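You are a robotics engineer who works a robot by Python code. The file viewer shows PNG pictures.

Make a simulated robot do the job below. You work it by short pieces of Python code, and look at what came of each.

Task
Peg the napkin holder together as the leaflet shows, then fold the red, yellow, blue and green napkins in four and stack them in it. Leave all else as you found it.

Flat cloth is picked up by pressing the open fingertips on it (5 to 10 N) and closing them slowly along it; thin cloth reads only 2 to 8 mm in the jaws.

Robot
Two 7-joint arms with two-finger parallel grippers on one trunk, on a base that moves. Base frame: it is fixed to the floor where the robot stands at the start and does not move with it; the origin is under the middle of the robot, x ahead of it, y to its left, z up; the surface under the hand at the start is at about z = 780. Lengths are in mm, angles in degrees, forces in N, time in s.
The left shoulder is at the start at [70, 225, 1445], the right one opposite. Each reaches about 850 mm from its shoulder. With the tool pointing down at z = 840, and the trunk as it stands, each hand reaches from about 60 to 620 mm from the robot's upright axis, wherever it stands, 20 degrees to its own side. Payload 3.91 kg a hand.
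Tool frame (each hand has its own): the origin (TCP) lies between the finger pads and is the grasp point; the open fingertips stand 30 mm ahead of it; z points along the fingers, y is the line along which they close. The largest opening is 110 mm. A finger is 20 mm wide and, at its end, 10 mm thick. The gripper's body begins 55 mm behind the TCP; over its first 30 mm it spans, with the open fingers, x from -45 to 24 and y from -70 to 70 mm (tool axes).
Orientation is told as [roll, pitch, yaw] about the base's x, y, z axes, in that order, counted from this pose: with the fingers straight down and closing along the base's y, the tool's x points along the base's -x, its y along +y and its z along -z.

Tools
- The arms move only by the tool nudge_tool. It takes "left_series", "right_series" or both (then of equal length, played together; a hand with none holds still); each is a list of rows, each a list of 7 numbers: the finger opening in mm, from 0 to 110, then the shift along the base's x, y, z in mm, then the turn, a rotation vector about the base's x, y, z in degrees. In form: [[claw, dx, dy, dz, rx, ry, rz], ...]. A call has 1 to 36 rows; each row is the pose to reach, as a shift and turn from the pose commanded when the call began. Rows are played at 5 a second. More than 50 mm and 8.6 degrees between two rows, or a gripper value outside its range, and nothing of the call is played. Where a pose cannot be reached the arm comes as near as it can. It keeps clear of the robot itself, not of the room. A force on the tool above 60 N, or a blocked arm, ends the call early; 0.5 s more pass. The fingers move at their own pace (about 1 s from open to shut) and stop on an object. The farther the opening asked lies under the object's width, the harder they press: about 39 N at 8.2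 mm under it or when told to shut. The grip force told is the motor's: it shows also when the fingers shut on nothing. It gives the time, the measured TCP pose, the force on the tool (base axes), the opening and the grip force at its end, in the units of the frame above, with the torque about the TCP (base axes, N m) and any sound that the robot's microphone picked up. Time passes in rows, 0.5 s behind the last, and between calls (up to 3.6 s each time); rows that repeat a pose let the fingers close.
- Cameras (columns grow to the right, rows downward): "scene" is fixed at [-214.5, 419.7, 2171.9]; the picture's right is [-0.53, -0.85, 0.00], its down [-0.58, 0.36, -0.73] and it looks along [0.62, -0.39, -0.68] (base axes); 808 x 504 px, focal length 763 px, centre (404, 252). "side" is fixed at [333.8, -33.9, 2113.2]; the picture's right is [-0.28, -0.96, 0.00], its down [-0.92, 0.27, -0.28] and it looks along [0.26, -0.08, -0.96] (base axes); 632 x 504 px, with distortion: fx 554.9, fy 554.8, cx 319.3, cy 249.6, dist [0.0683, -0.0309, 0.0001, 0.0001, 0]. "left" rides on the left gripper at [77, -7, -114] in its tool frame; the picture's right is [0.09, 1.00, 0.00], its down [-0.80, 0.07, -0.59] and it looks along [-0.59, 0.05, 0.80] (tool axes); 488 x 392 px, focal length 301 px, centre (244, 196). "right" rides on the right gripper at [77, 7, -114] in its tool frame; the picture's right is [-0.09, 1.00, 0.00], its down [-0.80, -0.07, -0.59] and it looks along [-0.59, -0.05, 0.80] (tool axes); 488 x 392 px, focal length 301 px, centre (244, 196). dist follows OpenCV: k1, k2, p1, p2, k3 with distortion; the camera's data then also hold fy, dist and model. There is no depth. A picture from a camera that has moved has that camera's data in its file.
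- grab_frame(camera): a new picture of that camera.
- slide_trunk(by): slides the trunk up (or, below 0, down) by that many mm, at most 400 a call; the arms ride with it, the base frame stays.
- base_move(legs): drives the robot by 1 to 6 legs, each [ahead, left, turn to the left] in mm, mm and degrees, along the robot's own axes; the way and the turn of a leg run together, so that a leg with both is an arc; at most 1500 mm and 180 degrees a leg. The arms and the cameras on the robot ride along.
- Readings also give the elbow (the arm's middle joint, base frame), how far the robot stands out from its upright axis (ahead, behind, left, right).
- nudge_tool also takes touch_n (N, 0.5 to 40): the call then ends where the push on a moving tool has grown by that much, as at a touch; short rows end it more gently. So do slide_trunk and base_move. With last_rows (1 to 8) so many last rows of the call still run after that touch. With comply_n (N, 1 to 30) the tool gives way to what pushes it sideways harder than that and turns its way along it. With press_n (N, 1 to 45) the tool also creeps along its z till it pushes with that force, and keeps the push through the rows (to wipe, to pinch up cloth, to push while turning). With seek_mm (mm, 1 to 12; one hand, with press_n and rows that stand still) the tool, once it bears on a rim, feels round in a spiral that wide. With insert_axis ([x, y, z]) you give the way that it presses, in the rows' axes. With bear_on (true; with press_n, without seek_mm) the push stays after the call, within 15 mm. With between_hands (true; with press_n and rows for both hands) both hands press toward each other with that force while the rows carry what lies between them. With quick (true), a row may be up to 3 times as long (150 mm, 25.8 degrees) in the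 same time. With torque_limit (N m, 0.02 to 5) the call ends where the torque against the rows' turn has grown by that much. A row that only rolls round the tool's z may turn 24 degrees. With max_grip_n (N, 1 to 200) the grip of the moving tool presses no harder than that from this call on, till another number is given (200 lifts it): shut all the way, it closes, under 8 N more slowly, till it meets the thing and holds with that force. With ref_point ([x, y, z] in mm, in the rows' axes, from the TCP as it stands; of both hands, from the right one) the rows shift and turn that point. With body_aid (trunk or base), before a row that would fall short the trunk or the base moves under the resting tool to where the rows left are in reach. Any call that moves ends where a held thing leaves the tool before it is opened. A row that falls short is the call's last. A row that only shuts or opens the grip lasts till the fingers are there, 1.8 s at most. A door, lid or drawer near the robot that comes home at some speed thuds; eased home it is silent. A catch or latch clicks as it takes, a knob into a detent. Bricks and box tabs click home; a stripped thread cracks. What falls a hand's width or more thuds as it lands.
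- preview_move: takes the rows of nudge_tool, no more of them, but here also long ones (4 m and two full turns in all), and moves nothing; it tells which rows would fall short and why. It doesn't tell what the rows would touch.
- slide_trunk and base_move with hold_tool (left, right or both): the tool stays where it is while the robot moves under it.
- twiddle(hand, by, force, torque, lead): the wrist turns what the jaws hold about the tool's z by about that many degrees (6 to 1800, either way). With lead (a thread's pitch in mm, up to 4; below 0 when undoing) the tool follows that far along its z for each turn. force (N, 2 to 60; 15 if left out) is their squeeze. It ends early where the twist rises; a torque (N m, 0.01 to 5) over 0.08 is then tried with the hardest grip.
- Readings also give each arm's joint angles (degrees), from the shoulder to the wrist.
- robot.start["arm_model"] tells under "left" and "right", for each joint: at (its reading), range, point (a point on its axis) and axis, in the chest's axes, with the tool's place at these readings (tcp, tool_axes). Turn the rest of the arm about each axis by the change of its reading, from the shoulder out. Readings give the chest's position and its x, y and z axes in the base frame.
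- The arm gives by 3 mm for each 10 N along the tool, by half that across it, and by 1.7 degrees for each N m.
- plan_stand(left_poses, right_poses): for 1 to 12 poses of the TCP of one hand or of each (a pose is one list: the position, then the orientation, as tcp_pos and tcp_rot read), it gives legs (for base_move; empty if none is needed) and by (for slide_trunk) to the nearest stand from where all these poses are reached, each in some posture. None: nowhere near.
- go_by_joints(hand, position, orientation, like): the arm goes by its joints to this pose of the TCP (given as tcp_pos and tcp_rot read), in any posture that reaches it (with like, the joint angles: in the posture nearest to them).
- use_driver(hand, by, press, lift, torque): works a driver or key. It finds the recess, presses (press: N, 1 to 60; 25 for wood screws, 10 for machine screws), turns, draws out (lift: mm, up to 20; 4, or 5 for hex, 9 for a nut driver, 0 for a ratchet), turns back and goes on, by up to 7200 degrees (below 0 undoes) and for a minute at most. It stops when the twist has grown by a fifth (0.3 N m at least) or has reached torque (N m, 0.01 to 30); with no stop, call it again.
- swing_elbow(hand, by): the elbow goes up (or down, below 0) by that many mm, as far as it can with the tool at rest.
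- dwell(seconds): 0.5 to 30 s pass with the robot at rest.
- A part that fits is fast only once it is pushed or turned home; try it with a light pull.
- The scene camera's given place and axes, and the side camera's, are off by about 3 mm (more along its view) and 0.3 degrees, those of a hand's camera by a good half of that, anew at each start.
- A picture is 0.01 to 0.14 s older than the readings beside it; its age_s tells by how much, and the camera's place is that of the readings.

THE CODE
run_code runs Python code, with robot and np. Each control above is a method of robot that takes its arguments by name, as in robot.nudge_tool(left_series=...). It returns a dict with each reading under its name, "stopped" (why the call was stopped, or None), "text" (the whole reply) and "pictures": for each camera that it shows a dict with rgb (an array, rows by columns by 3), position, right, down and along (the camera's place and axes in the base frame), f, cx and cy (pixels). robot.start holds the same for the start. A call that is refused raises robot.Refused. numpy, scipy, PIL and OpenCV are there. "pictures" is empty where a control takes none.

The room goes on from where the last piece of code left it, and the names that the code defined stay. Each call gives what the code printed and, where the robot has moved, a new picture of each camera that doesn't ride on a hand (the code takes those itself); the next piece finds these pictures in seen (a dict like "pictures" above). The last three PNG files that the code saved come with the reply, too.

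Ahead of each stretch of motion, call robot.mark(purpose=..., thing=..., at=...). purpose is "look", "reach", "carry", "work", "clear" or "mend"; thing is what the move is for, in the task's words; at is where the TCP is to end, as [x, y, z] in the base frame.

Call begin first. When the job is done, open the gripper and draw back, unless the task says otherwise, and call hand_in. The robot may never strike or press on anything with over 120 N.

Request:
begin()

```text
The code runs in /workdir/runs/start0.
time: 0.0
left_tcp_pos: [414.9, 157.3, 984.3]
left_tcp_rot: [0.0, 0.0, 0.1]
left_contact_force: [0.0, 0.0, 0.0]
left_moment: [0.0, 0.0, 0.0]
left_finger_gap: 110.0
left_grip_force: 0.0
left_joint angles: [-5.9, -0.5, -8.2, 103.8, -9.6, -98.0, 17.6]
left_elbow: [59.0, 219.0, 1145.0]
right_tcp_pos: [387.4, -215.9, 974.4]
right_tcp_rot: [0.0, 0.1, 0.0]
right_contact_force: [0.0, 0.0, 0.0]
right_moment: [0.0, 0.0, 0.0]
right_finger_gap: 110.0
right_grip_force: 0.1
right_joint angles: [-12.4, 0.1, -1.2, 108.4, -1.5, -95.9, 2.7]
right_elbow: [25.0, -225.0, 1148.0]
trunk travel left (down, up): [-940.0, 0.0]
robot x, y, heading: [-1.7, 1.6, -0.1]
stands out: [460.0, 260.0, 280.0, 290.0]
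chest position: [3.5, -0.2, 1444.8]
chest axes: [[1.0, 0.0, -0.0024], [0.0, 1.0, 0.0002], [0.0024, -0.0002, 1.0]]
at 0 s; pictures: scene, side
```

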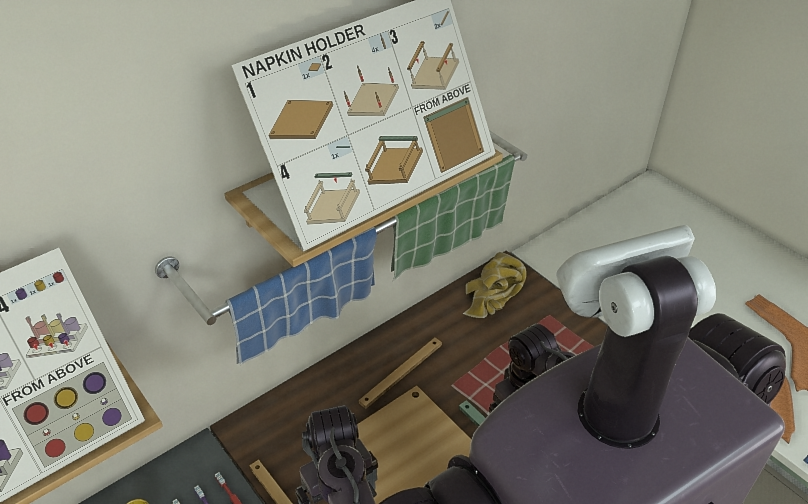

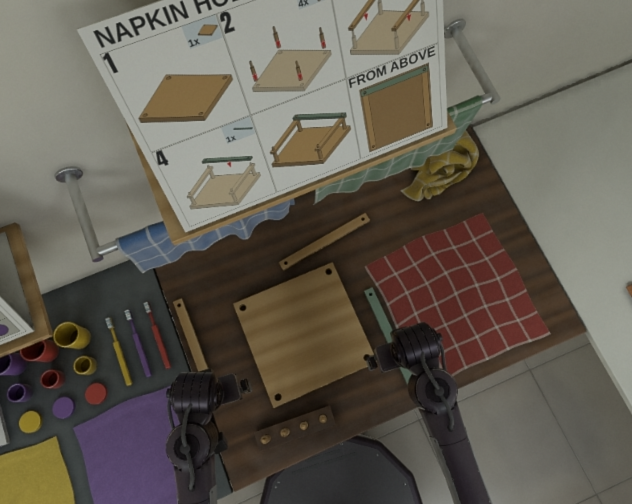

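```python
from PIL import Image
import cv2, json
print(robot.start.keys())
P=robot.start['pictures']
for k,v in P.items():
    print(k,{a:(b if a!='rgb' else b.shape) for a,b in v.items()})
def save(name,img,scale=1,box=None):
    im=Image.fromarray(img)
    if box: im=im.crop(box)
    if scale!=1: im=im.resize((int(im.width*scale),int(im.height*scale)),Image.LANCZOS)
    im.save(name)
save('leaf.png',P['scene']['rgb'],4,(220,0,520,260))
L=robot.grab_frame(camera='left'); R=robot.grab_frame(camera='right')
print(L.keys())
save('l.png',L['pictures']['left']['rgb'],2)
save('r.png',R['pictures']['right']['rgb'],2)
print(robot.start['arm_model'])
```

```text
dict_keys(['stopped', 'text', 'time', 'left_tcp_pos', 'left_tcp_rot', 'left_contact_force', 'left_moment', 'left_finger_gap', 'left_grip_force', 'left_joint angles', 'left_elbow', 'right_tcp_pos', 'right_tcp_rot', 'right_contact_force', 'right_moment', 'right_finger_gap', 'right_grip_force', 'right_joint angles', 'right_elbow', 'trunk travel left (down, up)', 'robot x, y, heading', 'stands out', 'chest position', 'chest axes', 'pictures', 'arm_model'])
scene {'position': array([-214.5,  419.7, 2171.9]), 'right': array([-0.5282, -0.8491,  0.    ]), 'down': array([-0.58  ,  0.3608, -0.7303]), 'along': array([ 0.6201, -0.3858, -0.6831]), 'f': 762.8, 'cx': 404.0, 'cy': 252.0, 'age_s': 0.118, 'rgb': (504, 808, 3)}
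right {'position': array([ 310.7, -209.3, 1088.2]), 'right': array([ 8.760e-02,  9.962e-01, -6.000e-04]), 'down': array([ 0.8013, -0.07  ,  0.5941]), 'along': array([ 0.5918, -0.0526, -0.8044]), 'f': 301.1, 'cx': 244.0, 'cy': 196.0, 'age_s': 0.114, 'rgb': (392, 488, 3)}
left {'position': array([ 336.9,  150.7, 1098.5]), 'right': array([-0.0895,  0.996 , -0.0011]), 'down': array([0.8   , 0.0726, 0.5956]), 'along': array([ 0.5933,  0.0523, -0.8033]), 'f': 301.1, 'cx': 244.0, 'cy': 196.0, 'age_s': 0.117, 'rgb': (392, 488, 3)}
side {'position': array([ 333.8,  -33.9, 2113.2]), 'right': array([-0.2802, -0.9599,  0.    ]), 'down': array([-0.9229,  0.2694, -0.2751]), 'along': array([ 0.2641, -0.0771, -0.9614]), 'f': 554.9, 'cx': 319.3, 'cy': 249.6, 'fy': 554.8, 'dist': array([ 0.0683, -0.0309,  0.0001,  0.0001,  0.    ]), 'model': 'radial', 'age_s': 0.128, 'rgb': (504, 632, 3)}
dict_keys(['stopped', 'text', 'taken', 'pictures'])
{'left': {'at': [-5.89, -0.51, -8.16, 103.83, -9.58, -98.0, 17.61], 'range': [[-66.0, 170.0], [-23.0, 147.0], [-147.0, 147.0], [2.0, 144.0], [-84.0, 84.0], [-115.0, 115.0], [-172.0, 172.0]], 'point': [[66.5, 155.2, 0.3], [66.5, 225.2, 0.3], [57.5, 224.4, -89.2], [56.2, 219.7, -300.1], [338.4, 180.2, -279.2], [409.1, 157.8, -268.4], [409.4, 157.7, -323.4]], 'axis': [[0.0, -1.0, 0.0002], [0.995, 0.0, -0.1002], [0.1002, 0.0091, 0.9949], [-0.1404, -0.9898, 0.0232], [-0.1381, 0.0428, 0.9895], [-0.3015, -0.9535, -0.0009], [-0.0055, 0.0008, 1.0]], 'slides': [False, False, False, False, False, False, False], 'tcp': [410.2, 157.6, -458.4], 'tool_axes': [[-1.0, -0.001, -0.0055], [-0.001, 1.0, -0.0008], [0.0055, -0.0008, -1.0]]}, 'right': {'at': [-12.44, 0.12, -1.2, 108.45, -1.51, -95.94, 2.72], 'range': [[-66.0, 170.0], [-23.0, 147.0], [-147.0, 147.0], [2.0, 144.0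], [-84.0, 84.0], [-115.0, 115.0], [-172.0, 172.0]], 'point': [[66.5, -154.8, 0.4], [66.5, -224.8, 0.4], [47.4, -225.0, -87.5], [22.1, -225.0, -297.0], [307.6, -219.0, -286.4], [382.1, -215.5, -278.3], [382.3, -215.5, -333.3]], 'axis': [[0.0, -1.0, 0.0002], [-0.977, 0.0, 0.2132], [-0.2132, -0.0022, -0.977], [0.0209, -0.9998, -0.0023], [0.1069, 0.0045, -0.9943], [0.0472, -0.9989, 0.0005], [0.0036, -0.0004, -1.0]], 'slides': [False, False, False, False, False, False, False], 'tcp': [382.7, -215.6, -468.3], 'tool_axes': [[-1.0, 0.0003, -0.0036], [0.0003, 1.0, -0.0004], [0.0036, -0.0004, -1.0]]}}
at 0 s; pictures: leaf.png, l.png, r.png
```

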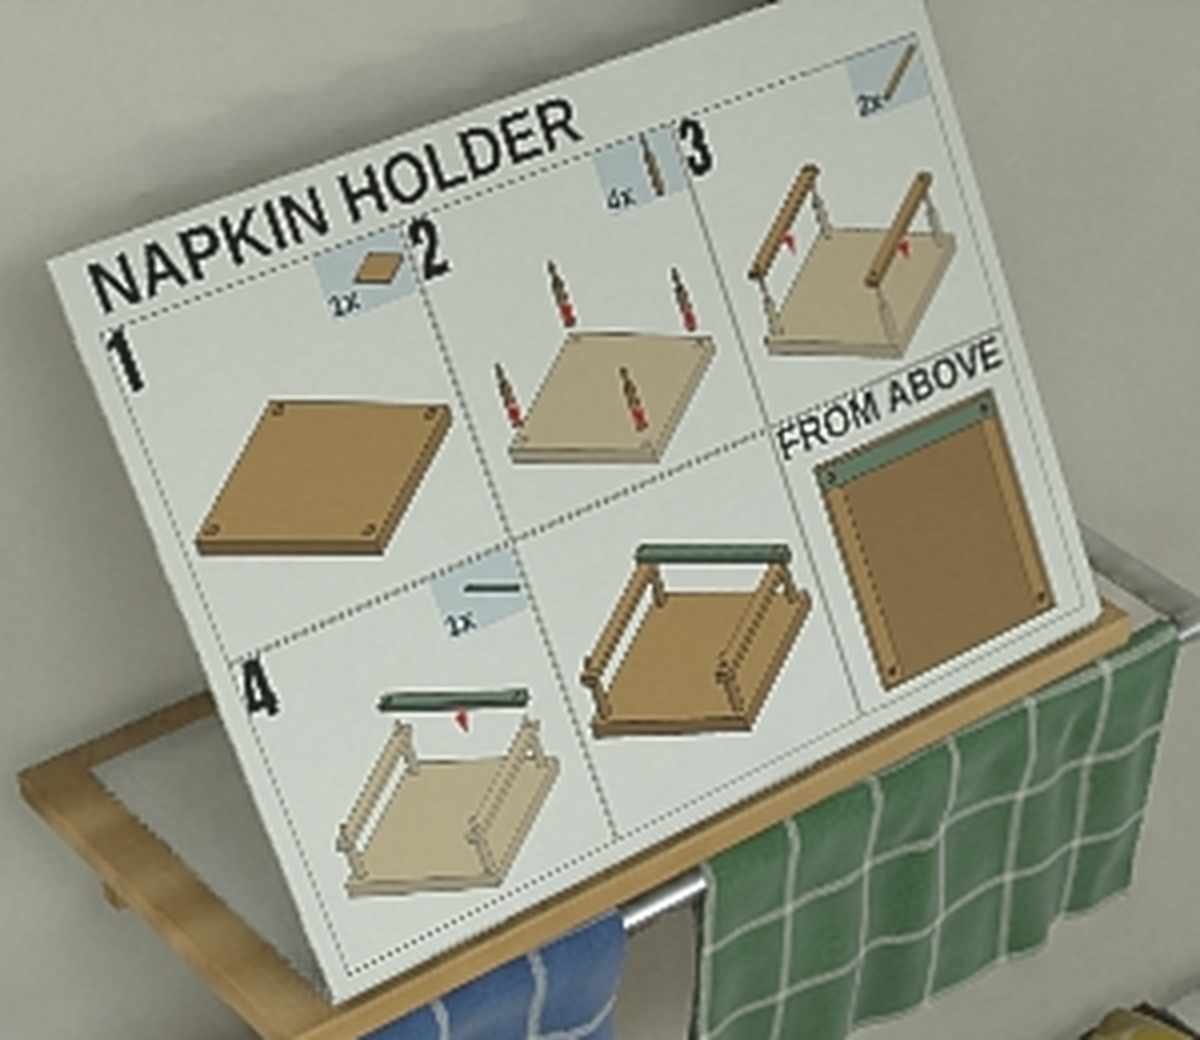

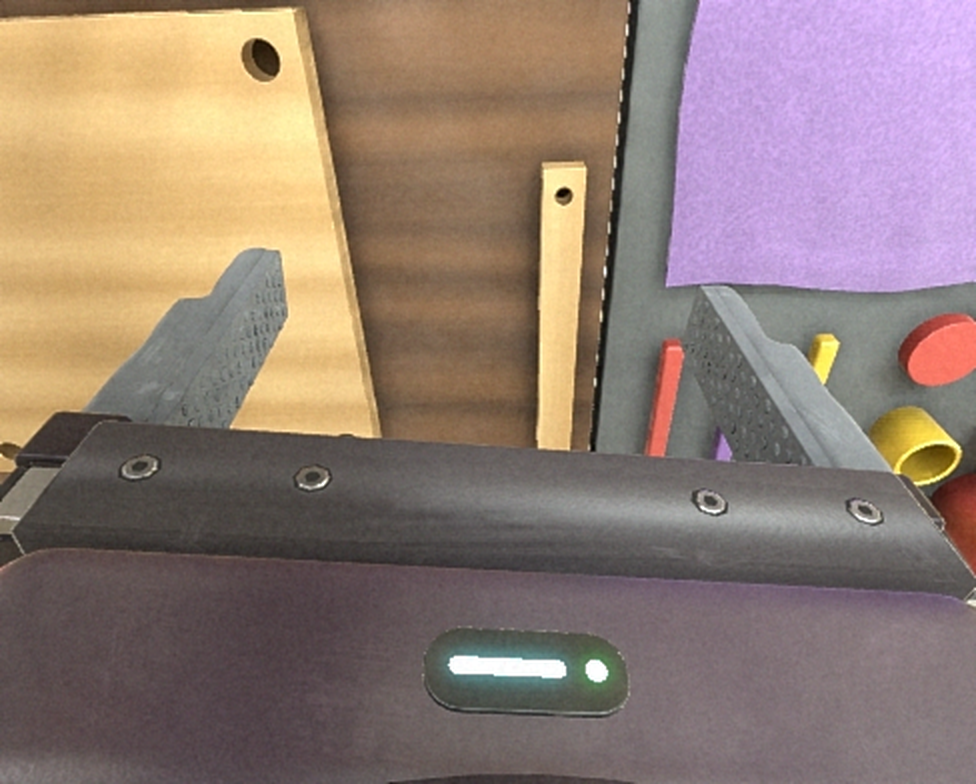

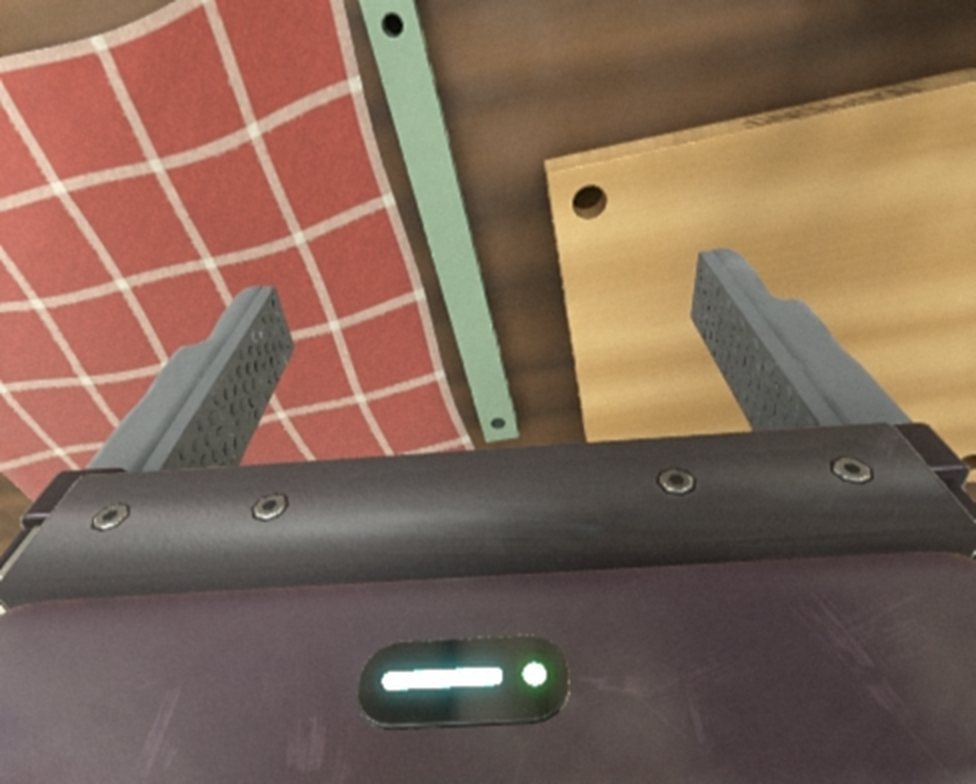

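```python
save('s1.png',P['side']['rgb'],4,(150,200,440,480))
save('s2.png',P['side']['rgb'],4,(60,0,480,250))
save('s3.png',P['scene']['rgb'],3,(140,130,640,504))
```

```text
at 0 s; pictures: s1.png, s2.png, s3.png
```

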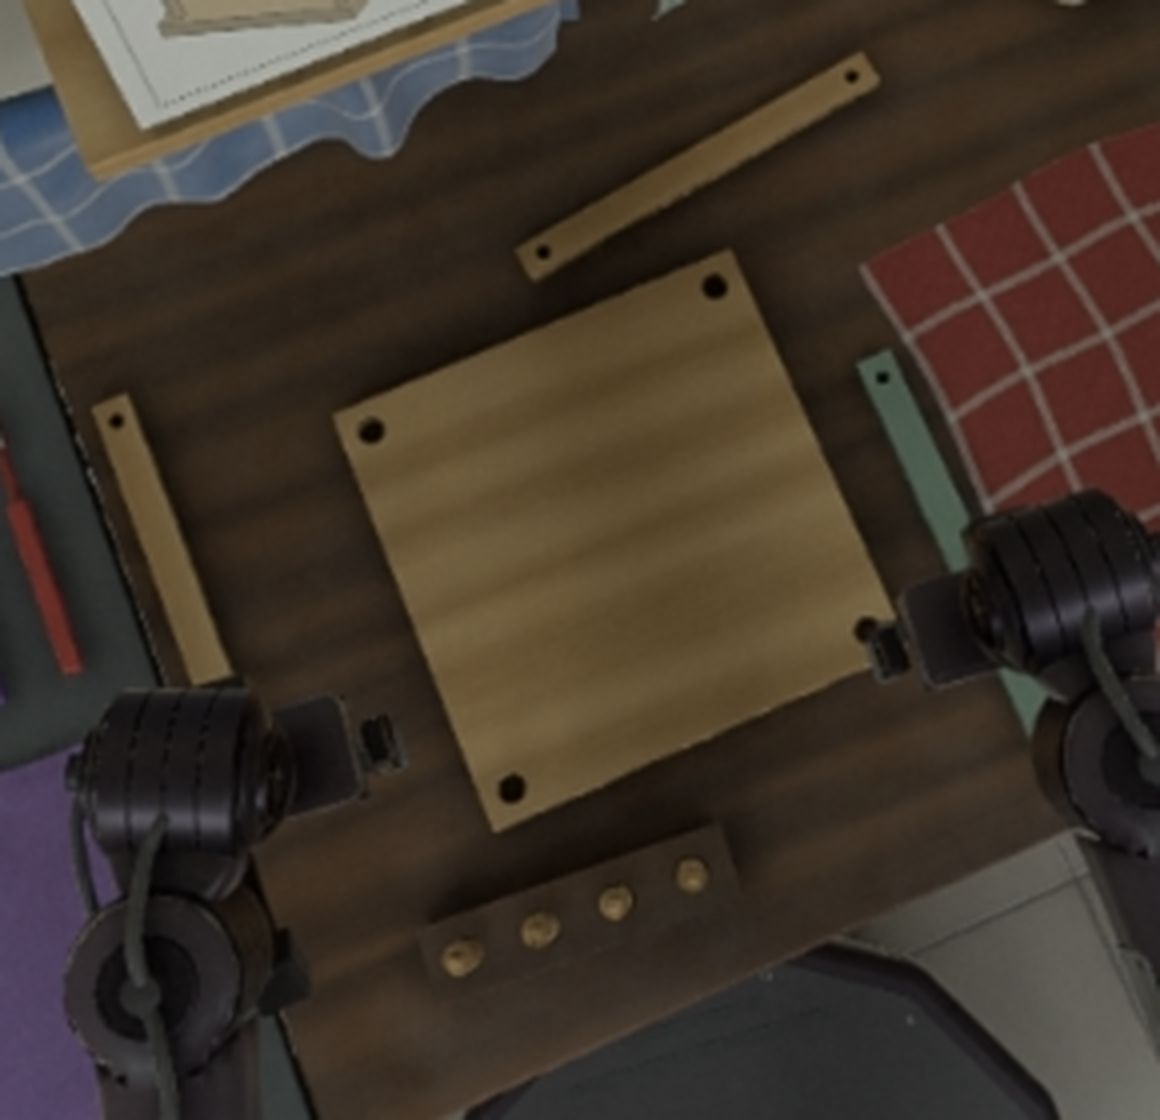

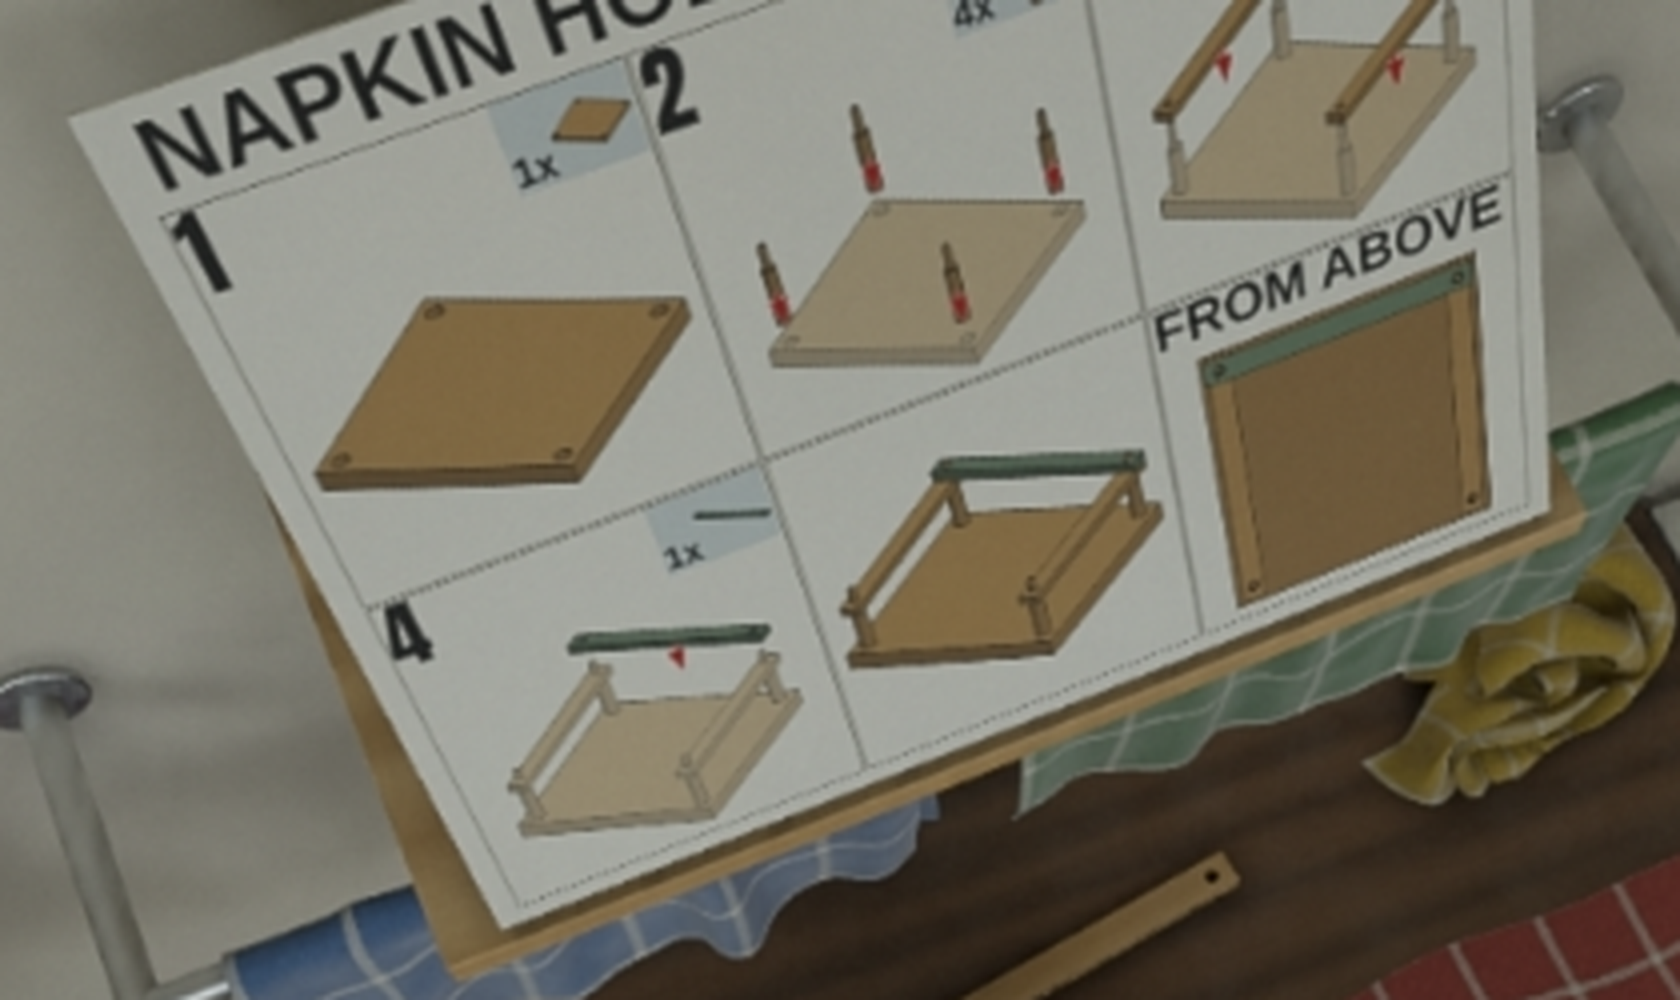

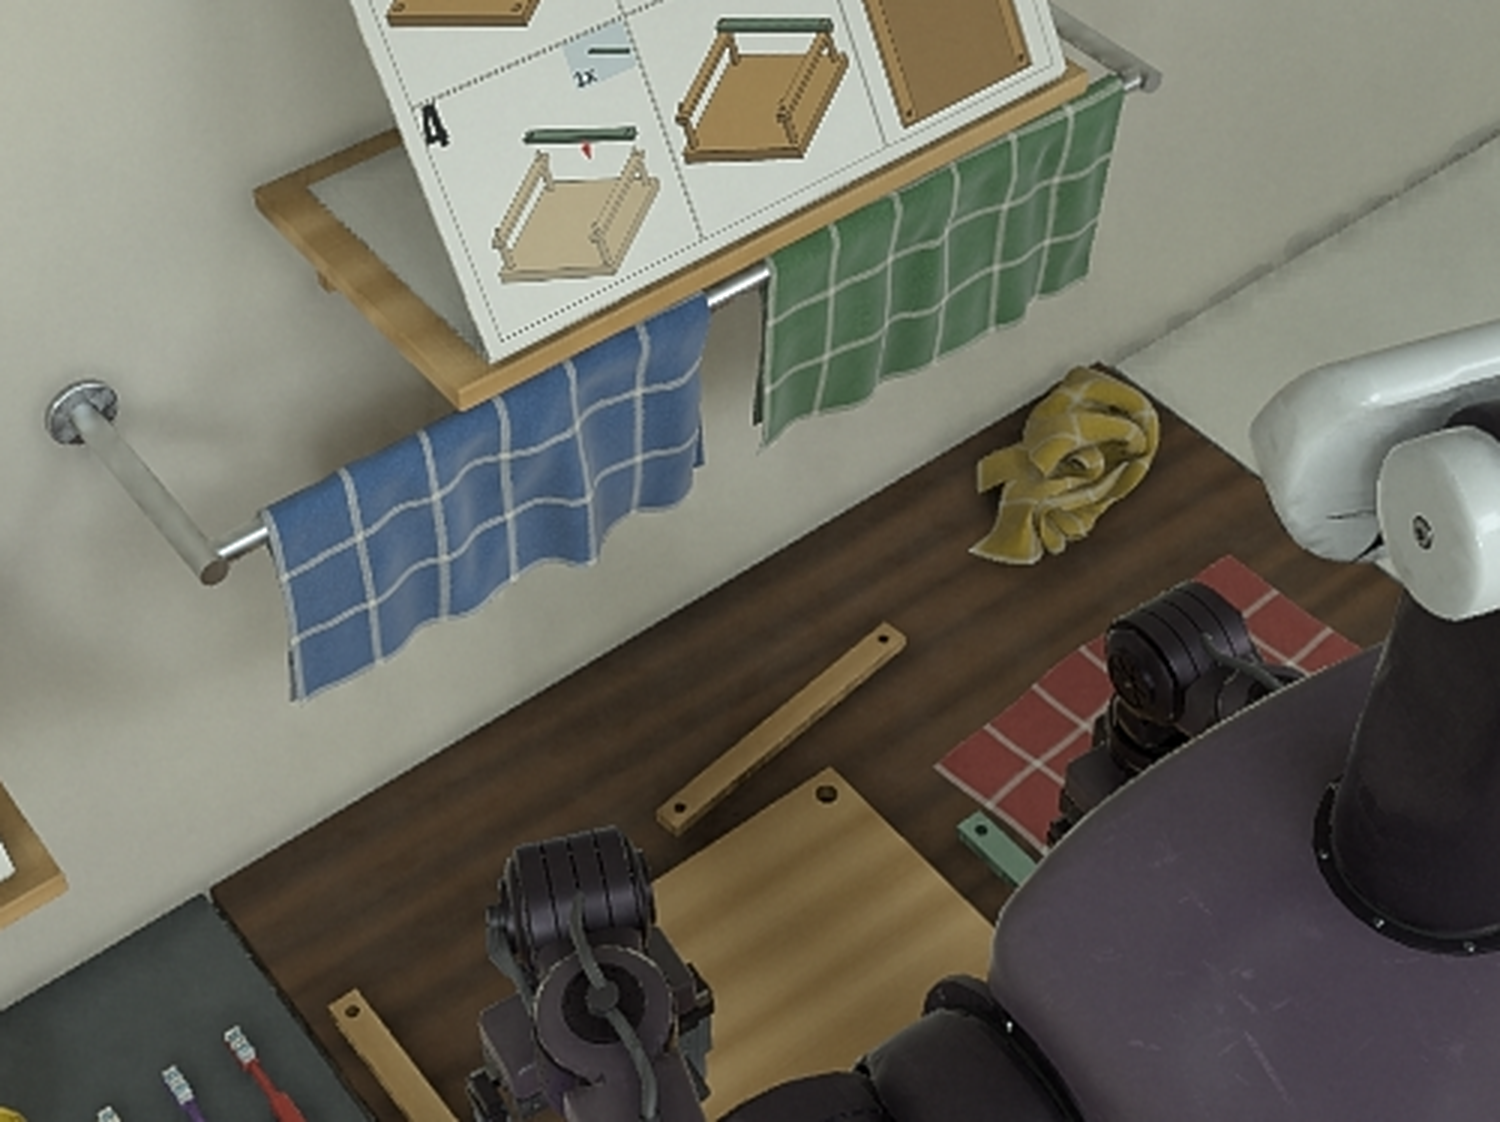

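```python
from scipy.spatial.transform import Rotation as Rot
from scipy.optimize import least_squares
from PIL import ImageDraw
def Kd(c):
    K=np.array([[c['f'],0,c['cx']],[0,c.get('fy',c['f']),c['cy']],[0,0,1.]])
    return K,np.array(c.get('dist',np.zeros(5)),float)
def Rc(c): return np.array([c['right'],c['down'],c['along']],float)
def ray(c,u,v):
    K,d=Kd(c)
    p=cv2.undistortPoints(np.array([[[u,v]]],float),K,d)[0,0]
    r=Rc(c).T@np.array([p[0],p[1],1.]); return np.array(c['position'],float),r/np.linalg.norm(r)
def onz(c,u,v,z):
    o,r=ray(c,u,v); return o+r*(z-o[2])/r[2]
def onplane(c,u,v,ax,val):
    o,r=ray(c,u,v); return o+r*(val-o[ax])/r[ax]
def proj(c,X):
    X=np.asarray(X,float); sh=X.shape[:-1]
    q=(X.reshape(-1,3)-c['position'])@Rc(c).T
    K,d=Kd(c); x=q[:,0]/q[:,2]; y=q[:,1]/q[:,2]; r2=x*x+y*y
    k=1+d[0]*r2+d[1]*r2*r2+d[4]*r2**3
    xd=x*k+2*d[2]*x*y+d[3]*(r2+2*x*x); yd=y*k+d[2]*(r2+2*y*y)+2*d[3]*x*y
    uv=np.stack([K[0,0]*xd+K[0,2],K[1,1]*yd+K[1,2]],-1)
    uv[q[:,2]<=0]=-1e4
    return uv.reshape(sh+(2,))
def tri(obs):
    A=np.zeros((3,3));b=np.zeros(3);rs=[]
    for c,u,v in obs:
        o,r=ray(c,u,v);M=np.eye(3)-np.outer(r,r);A+=M;b+=M@o;rs.append((o,M))
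    X=np.linalg.solve(A,b)
    return X.round(1),[round(float(np.linalg.norm(M@(X-o))),1) for o,M in rs]
def ortho(c,z,xr,yr,s=1.5,grid=50,name=None,gain=1.0):
    # top view: up = +x, left = +y
    xs=np.arange(xr[1],xr[0],-1/s); ys=np.arange(yr[1],yr[0],-1/s)
    X,Y=np.meshgrid(xs,ys,indexing='ij')
    uv=proj(c,np.stack([X,Y,np.full_like(X,z)],-1)).astype(np.float32)
    # pixel centres at integer+0.5 convention handled by caller
    img=cv2.remap(c['rgb'],uv[...,0]-PO,uv[...,1]-PO,cv2.INTER_CUBIC)
    img=np.clip(img.astype(float)*gain,0,255).astype(np.uint8)
    im=Image.fromarray(img); d=ImageDraw.Draw(im,'RGBA')
    if grid:
        for x in range(int(np.ceil(xr[0]/grid))*grid,int(xr[1])+1,grid):
            r=(xr[1]-x)*s; d.line([(0,r),(im.width,r)],fill=(0,255,255,70)); d.text((2,r+1),str(x),fill=(255,255,0,255))
        for y in range(int(np.ceil(yr[0]/grid))*grid,int(yr[1])+1,grid):
            cc=(yr[1]-y)*s; d.line([(cc,0),(cc,im.height)],fill=(0,255,255,70)); d.text((cc+2,2),str(y),fill=(255,255,0,255))
    if name: im.save(name)
    return img
PO=0.5
S0=P['side'];C0=P['scene'];L0=L['pictures']['left'];R0=R['pictures']['right']
ortho(S0,780,(150,950),(-750,450),1.3,name='o1.png',gain=1.6)
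ortho(C0,780,(150,950),(-750,450),1.3,name='o2.png',gain=1.3)
def s1(u,v): return (S0,150+u/4,200+v/4)
def s3(u,v): return (C0,140+u/3,130+v/3)
print('plate far right hole',tri([s1(714,287),s3(826,793)]))
print('rail1 holes',tri([s1(543,252),s3(679,807)]),tri([s1(852,76),s3(883,639)]))
print('rail2 far',tri([s1(116,421),s3(352,1011)]))
print('green far',tri([s1(883,377),s3(981,830)]),tri([s1(883,377),s3(981,830),(R0,498/2,423/2)]))
print('plate near left',tri([s1(511,789),(L0,261/2,59/2)]))
print('plate near right',tri([s1(867,630),(R0,590/2,201/2)]))
print('red corner',tri([s1(861,266),s3(935,767)]))
```

```text
plate far right hole (array([ 640.8, -145. ,  778.8]), [2.4, 2.4])
rail1 holes (array([695.1, -49.7, 767.1]), [2.2, 2.2]) (array([ 753.6, -271.1,  762.4]), [2.5, 2.5])
rail2 far (array([664.7, 227.7, 769.2]), [1.9, 1.9])
green far (array([ 559.9, -229.6,  766.2]), [2.5, 2.5]) (array([ 556.4, -225.2,  782.5]), [4.1, 5.2, 3.9])
plate near left (array([386.7,  50.7, 787.6]), [0.9, 0.9])
plate near right (array([ 412.1, -170.6,  804.7]), [1.1, 1.1])
red corner (array([ 634.4, -240.3,  751. ]), [2.5, 2.5])
at 0 s; pictures: o1.png, o2.png
```

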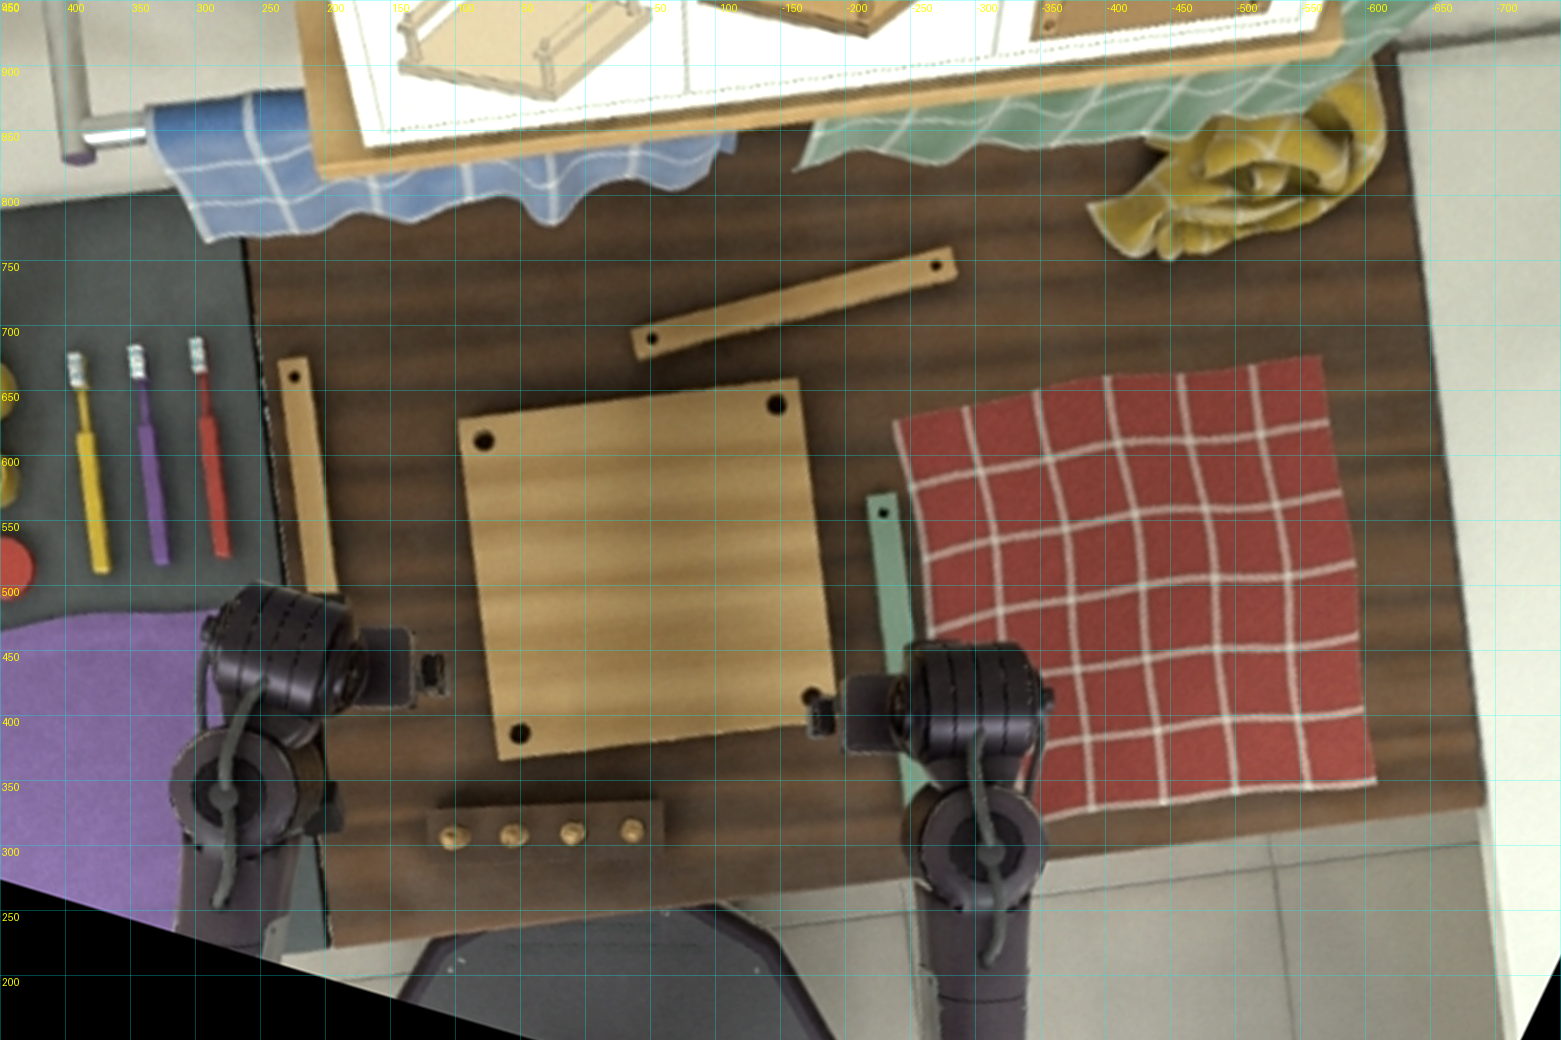

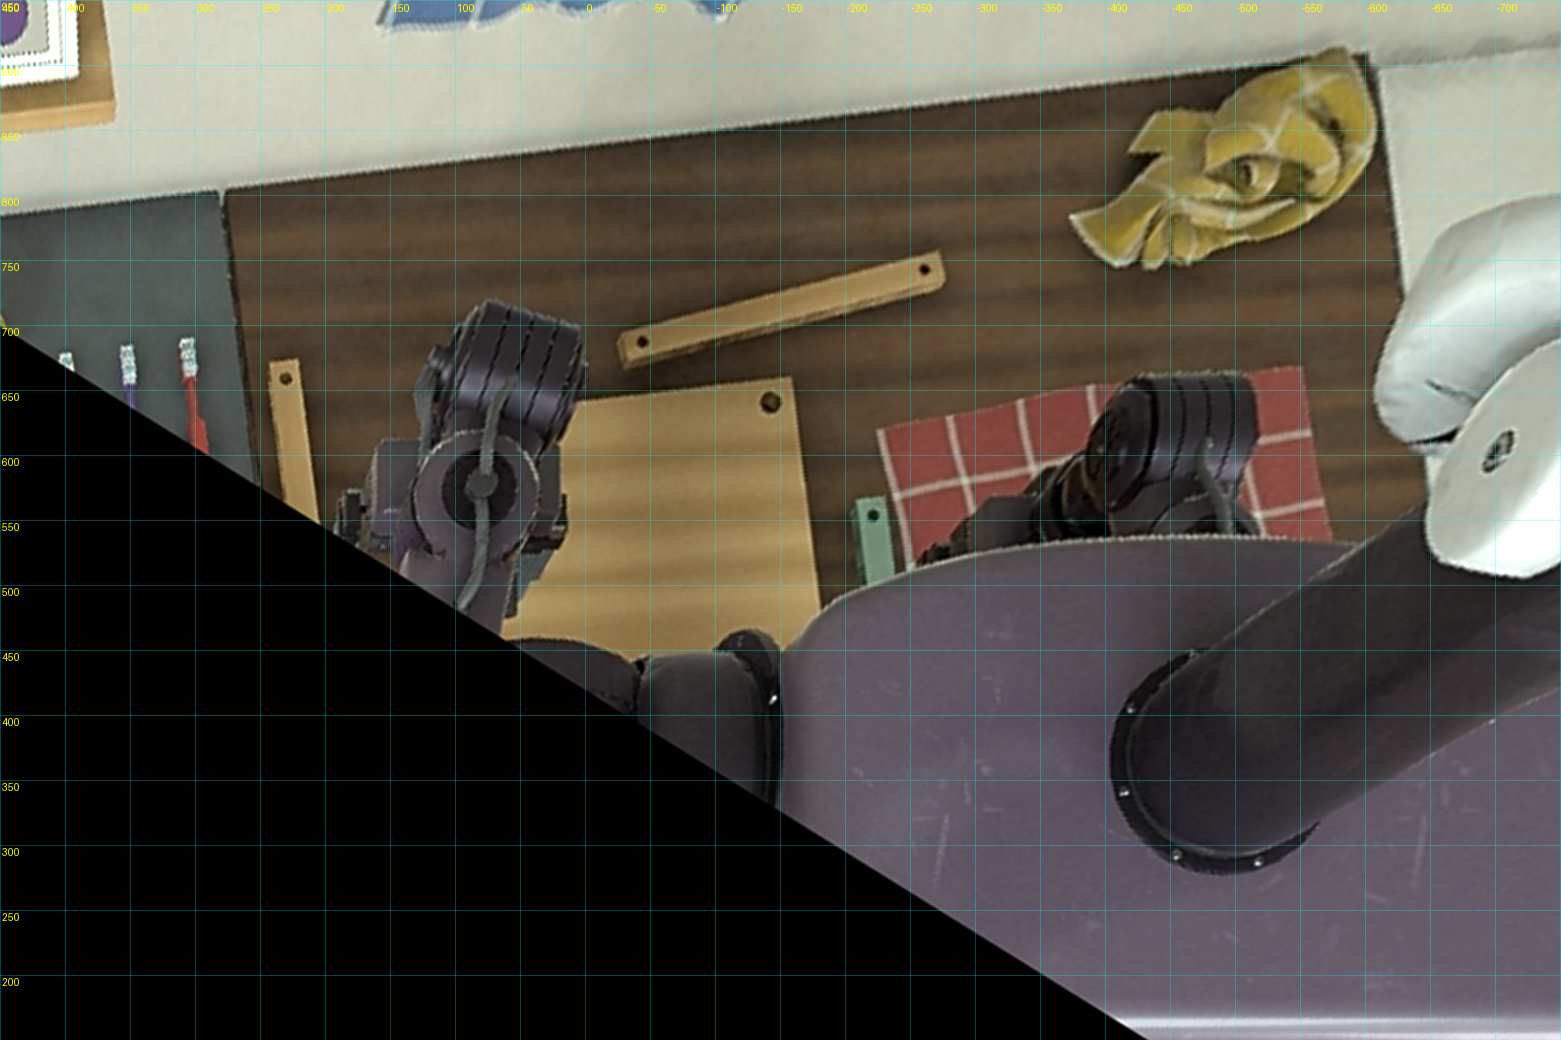

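```python
def s2(u,v): return (S0,60+u/4,v/4)
print('rail end left',tri([(S0,97,258),s3(213,571)]))
print('wall mount left',tri([(S0,69,175),s3(82,411)]))
print('rail end right',tri([(S0,493,99),s3(1152,82)]))
print('shelf front left top',tri([s2(455,968),s3(461,395)]))
print('shelf front right top',tri([s2(1583,512),s3(1086,72)]))
print('blue bottom left',tri([(S0,142,272),s3(300,700)]))
print('green bottom left',tri([s2(1015,820),s3(759,452)]))
print('yellow corner',tri([s2(1365,763),s3(969,551)]))
print('leaflet bottom left',tri([s2(505,928),s3(493,364)]))
print('leaflet top left',tri([s2(68,118),(C0,220+48/4,262/4)]))
save('s1.png',P['side']['rgb'],6,(40,150,330,300))
save('s2.png',np.clip(P['side']['rgb']*1.7,0,255).astype(np.uint8),12,(240,390,350,465))
save('s3.png',P['scene']['rgb'],8,(440,230,560,330))
```

```text
rail end left (array([ 662.5,  246.1, 1235.9]), [0.5, 0.5])
wall mount left (array([ 818.8,  264.7, 1237.9]), [1.2, 1.2])
rail end right (array([ 759. , -481.4, 1225.1]), [0.5, 0.5])
shelf front left top (array([ 620. ,  105.6, 1332.3]), [1.3, 1.3])
shelf front right top (array([ 678.7, -353.7, 1331.2]), [1.6, 1.6])
blue bottom left (array([ 663.3,  214.9, 1102.4]), [1.3, 1.3])
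green bottom left (array([ 706.6, -129.6, 1090.1]), [1.9, 1.9])
yellow corner (array([ 805.4, -393.4,  747.3]), [3.2, 3.2])
leaflet bottom left (array([ 627.1,   83.4, 1338.5]), [0.6, 0.6])
leaflet top left (array([ 775.7,  102.3, 1605. ]), [0.2, 0.2])
at 0 s; pictures: s1.png, s2.png, s3.png
```

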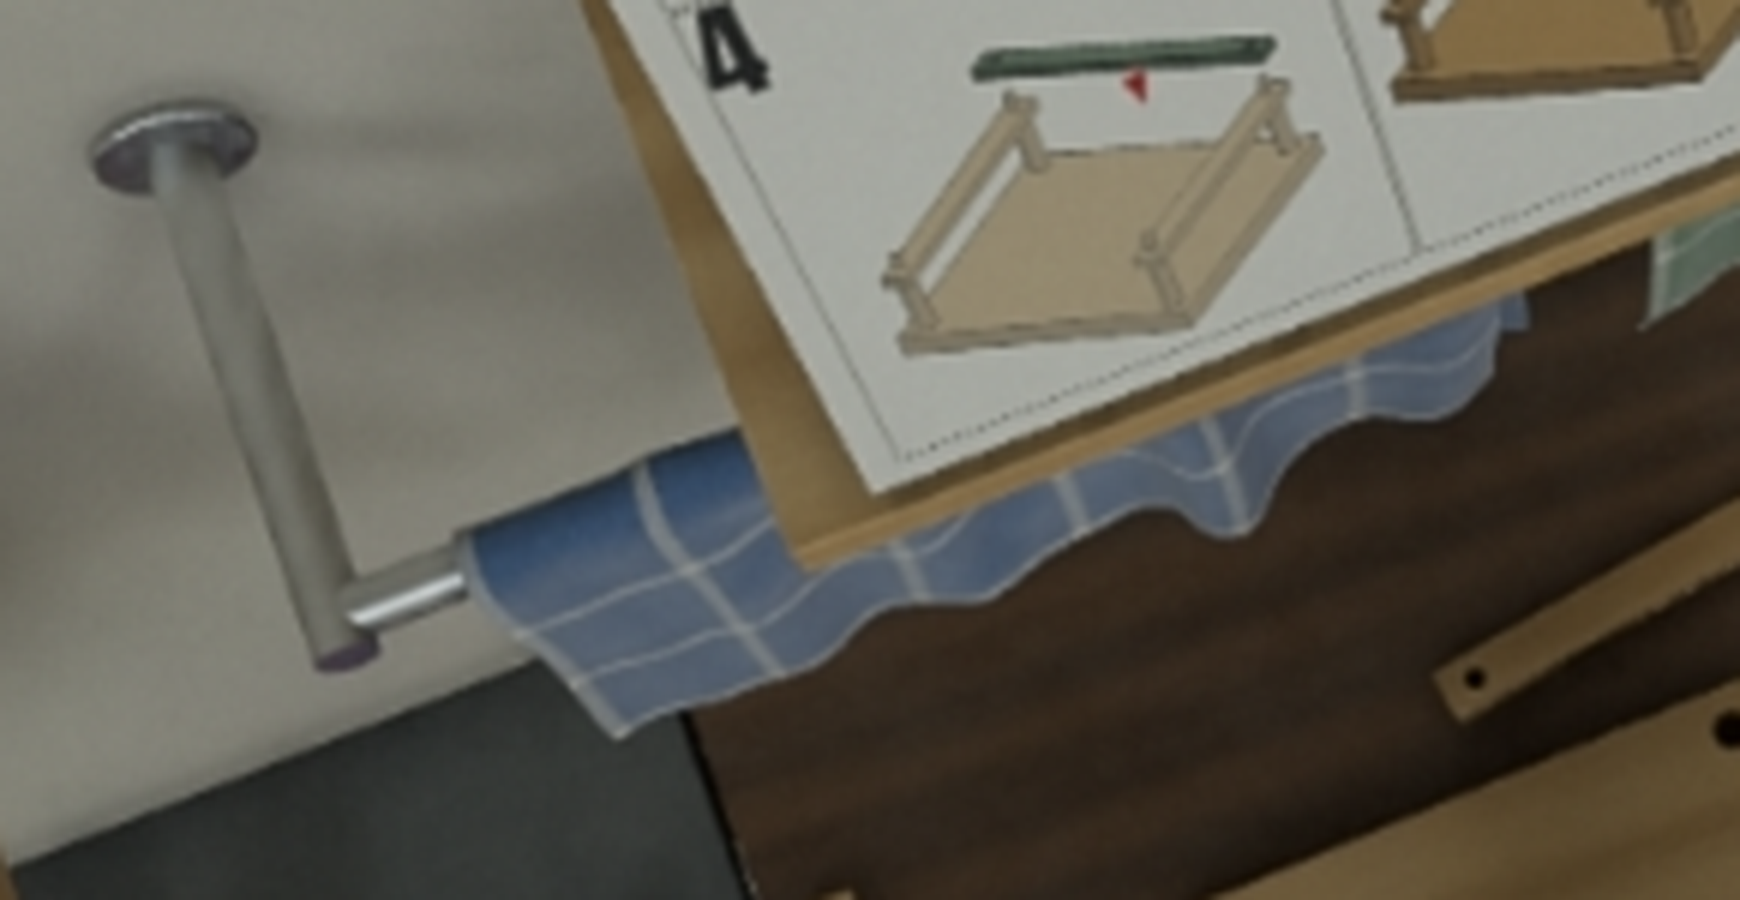

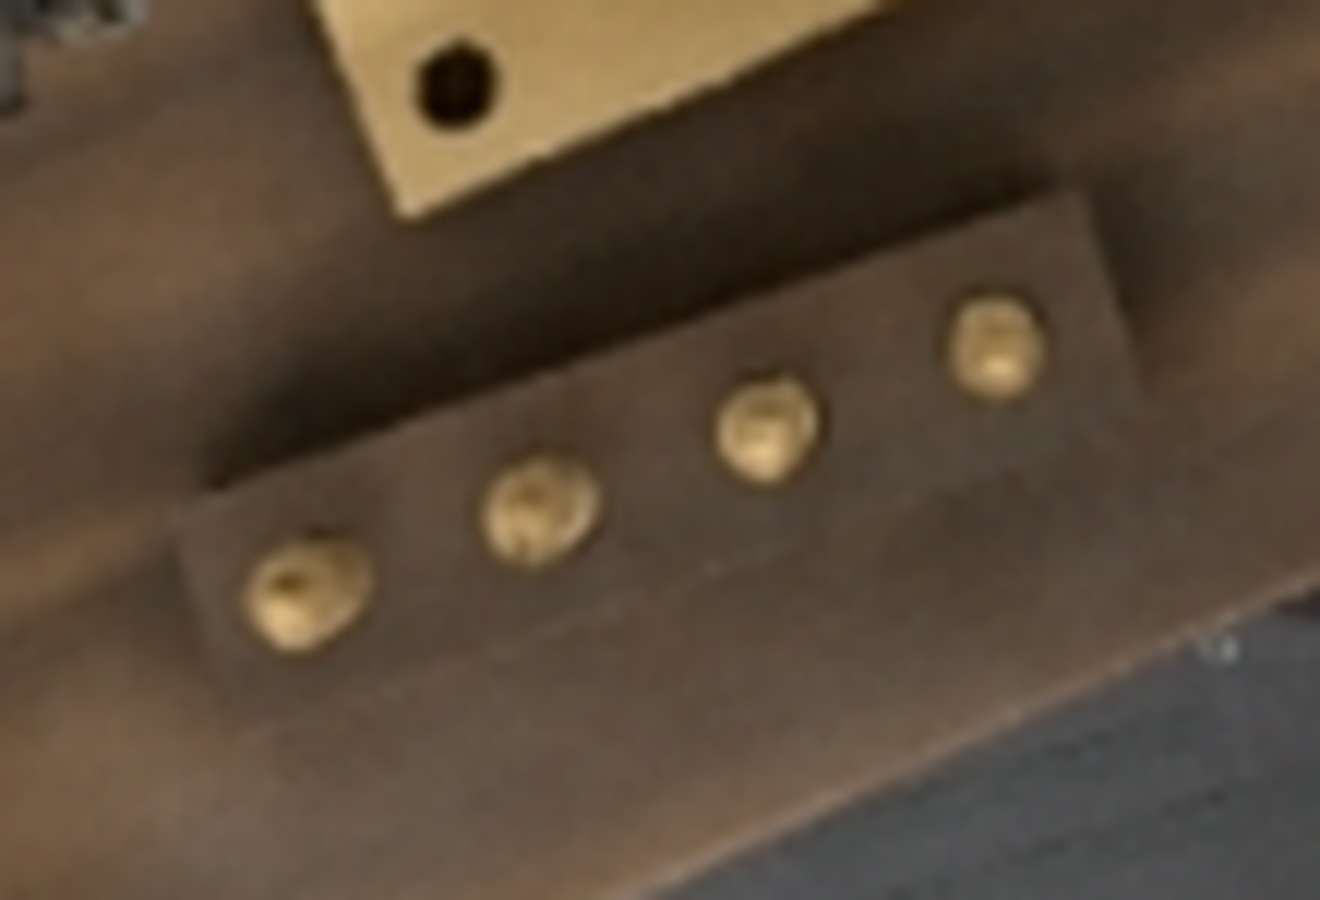

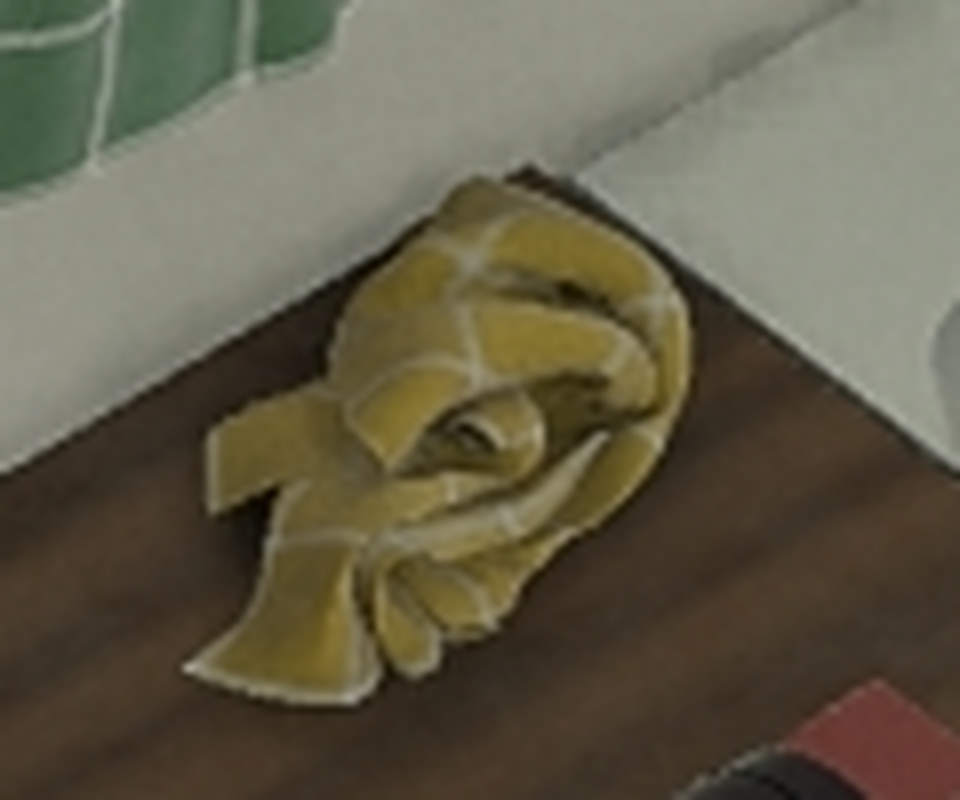

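```python
RB=np.diag([-1.,1,-1])
def Rm(rpy): return Rot.from_euler('xyz',rpy,degrees=True).as_matrix()@RB
def rpy_of(M): return Rot.from_matrix(M@RB).as_euler('xyz',degrees=True)
ST=dict(robot.start); GRIP={'left':110.,'right':110.}
def upd(r,show=True):
    global ST
    ST={**ST,**{k:v for k,v in r.items() if k!='pictures'}}
    if show:
        print('t',r.get('time'),'stopped:',r.get('stopped'))
        for h in('left','right'):
            print(' ',h,'pos',np.round(ST[h+'_tcp_pos'],1),'rot',np.round(ST[h+'_tcp_rot'],1),'F',np.round(ST[h+'_contact_force'],1),'gap',ST[h+'_finger_gap'],'grip',ST[h+'_grip_force'])
        known=set(robot.start.keys())
        for k,v in r.items():
            if k not in known: print('  ',k,':',v)
    return r
def pos(h): return np.array(ST[h+'_tcp_pos'],float)
def rot(h): return np.array(ST[h+'_tcp_rot'],float)
def rows_abs(h,poses):
    # poses: list of (grip,pos,rotmatrix) absolute -> relative rows
    p0=pos(h);M0=Rm(rot(h));out=[]
    for g,p,M in poses:
        out.append([float(np.clip(g,0,110))]+list(map(float,np.array(p)-p0))+list(map(float,Rot.from_matrix(M@M0.T).as_rotvec(degrees=True))))
    return out
def dense(h,wps,blend=25):
    # wps: list of (pos, rpy or matrix or None, grip or None); polyline with rounded corners
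    P_=[pos(h)];M_=[Rm(rot(h))];G_=[GRIP[h]]
    for w in wps:
        P_.append(np.array(w[0],float))
        r=w[1] if len(w)>1 else None
        M_.append(M_[-1] if r is None else (np.array(r) if np.ndim(r)==2 else Rm(r)))
        G_.append(G_[-1] if len(w)<3 or w[2] is None else w[2])
    return P_,M_,G_
def plan(paths,step=40,astep=7,n=None,blend=0.35,ease=True):
    # paths {hand: wps}, all with the same count of waypoints; shared timing
    D={h:dense(h,w) for h,w in paths.items()}
    m=len(next(iter(paths.values())))
    Ls=[]
    for i in range(m):
        l=1e-3
        for h,(P_,M_,G_) in D.items():
            l=max(l,np.linalg.norm(P_[i+1]-P_[i])/step,np.degrees(Rot.from_matrix(M_[i+1]@M_[i].T).magnitude())/astep)
        Ls.append(l)
    T=np.concatenate([[0],np.cumsum(Ls)])
    def at(h,t):
        P_,M_,G_=D[h]; t=min(max(t,0),T[-1]); i=min(np.searchsorted(T,t,'right')-1,m-1); a=(t-T[i])/Ls[i]
        rv=Rot.from_matrix(M_[i+1]@M_[i].T).as_rotvec()
        return G_[i]+(G_[i+1]-G_[i])*a,P_[i]+(P_[i+1]-P_[i])*a,Rot.from_rotvec(rv*a).as_matrix()@M_[i]
    if n is None: n=max(1,int(np.ceil(T[-1]+(1.0 if ease and T[-1]>1 else 0))))
    if ease and n>=3:
        w=np.ones(n);w[0]=w[-1]=0.5; ts=np.cumsum(w)/w.sum()*T[-1]
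    else: ts=np.arange(1,n+1)/n*T[-1]
    out={}
    for h in paths:
        ps=[]
        for t in ts:
            g,p,M=at(h,t); b=min(blend,t,T[-1]-t)
            if b>1e-6: p=(at(h,t-b)[1]+p+at(h,t+b)[1])/3
            ps.append((g,p,M))
        out[h]=ps
    return out
def play(ps,hold=0,show=True,preview=False,**kw):
    args={h+'_series':rows_abs(h,list(p)+[p[-1]]*hold) for h,p in ps.items()}
    if preview:
        r=robot.preview_move(**args); print(r['text']); return r
    r=robot.nudge_tool(**args,**kw)
    for h,p in ps.items(): GRIP[h]=p[-1][0]
    return upd(r,show)
def go(left=None,right=None,step=40,astep=7,n=None,hold=0,show=True,preview=False,blend=0.35,ease=True,**kw):
    paths={h:w for h,w in(('left',left),('right',right)) if w is not None}
    return play(plan(paths,step,astep,n,blend,ease),hold,show,preview,**kw)
def grab(c): return robot.grab_frame(camera=c)['pictures'][c]
def view(c,name,scale=2,box=None,flip=False,gain=1):
    img=np.clip(c['rgb']*float(gain),0,255).astype(np.uint8); save(name,img,scale,box)
print(robot.plan_stand(left_poses=[[308,95,860,0,0,0],[611,78,850,0,0,0],[550,215,810,0,0,7]],right_poses=[[310,8,860,0,0,0],[638,-147,850,0,0,0],[638,-147,920,0,0,0]])['text'])
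print(robot.plan_stand(right_poses=[[718,-160,810,0,0,104],[718,-160,840,0,0,104]])['text'])
print(robot.plan_stand(right_poses=[[718,-160,810,0,0,-76],[718,-160,840,0,0,-76]])['text'])
print(robot.plan_stand(right_poses=[[625,-35,880,0,0,97],[625,-35,930,0,0,97]])['text'])
```

```text
legs: [[150.0, -150.0, 0.0], [0.0, 0.0, 15.0]]
by: -100.0
legs: [[225.0, -150.0, 0.0]]
by: -200.0
legs: [[225.0, -150.0, 0.0]]
by: -300.0
legs: [[0.0, 0.0, 15.0]]
by: -300.0
at 0 s; pictures: scene, side
```

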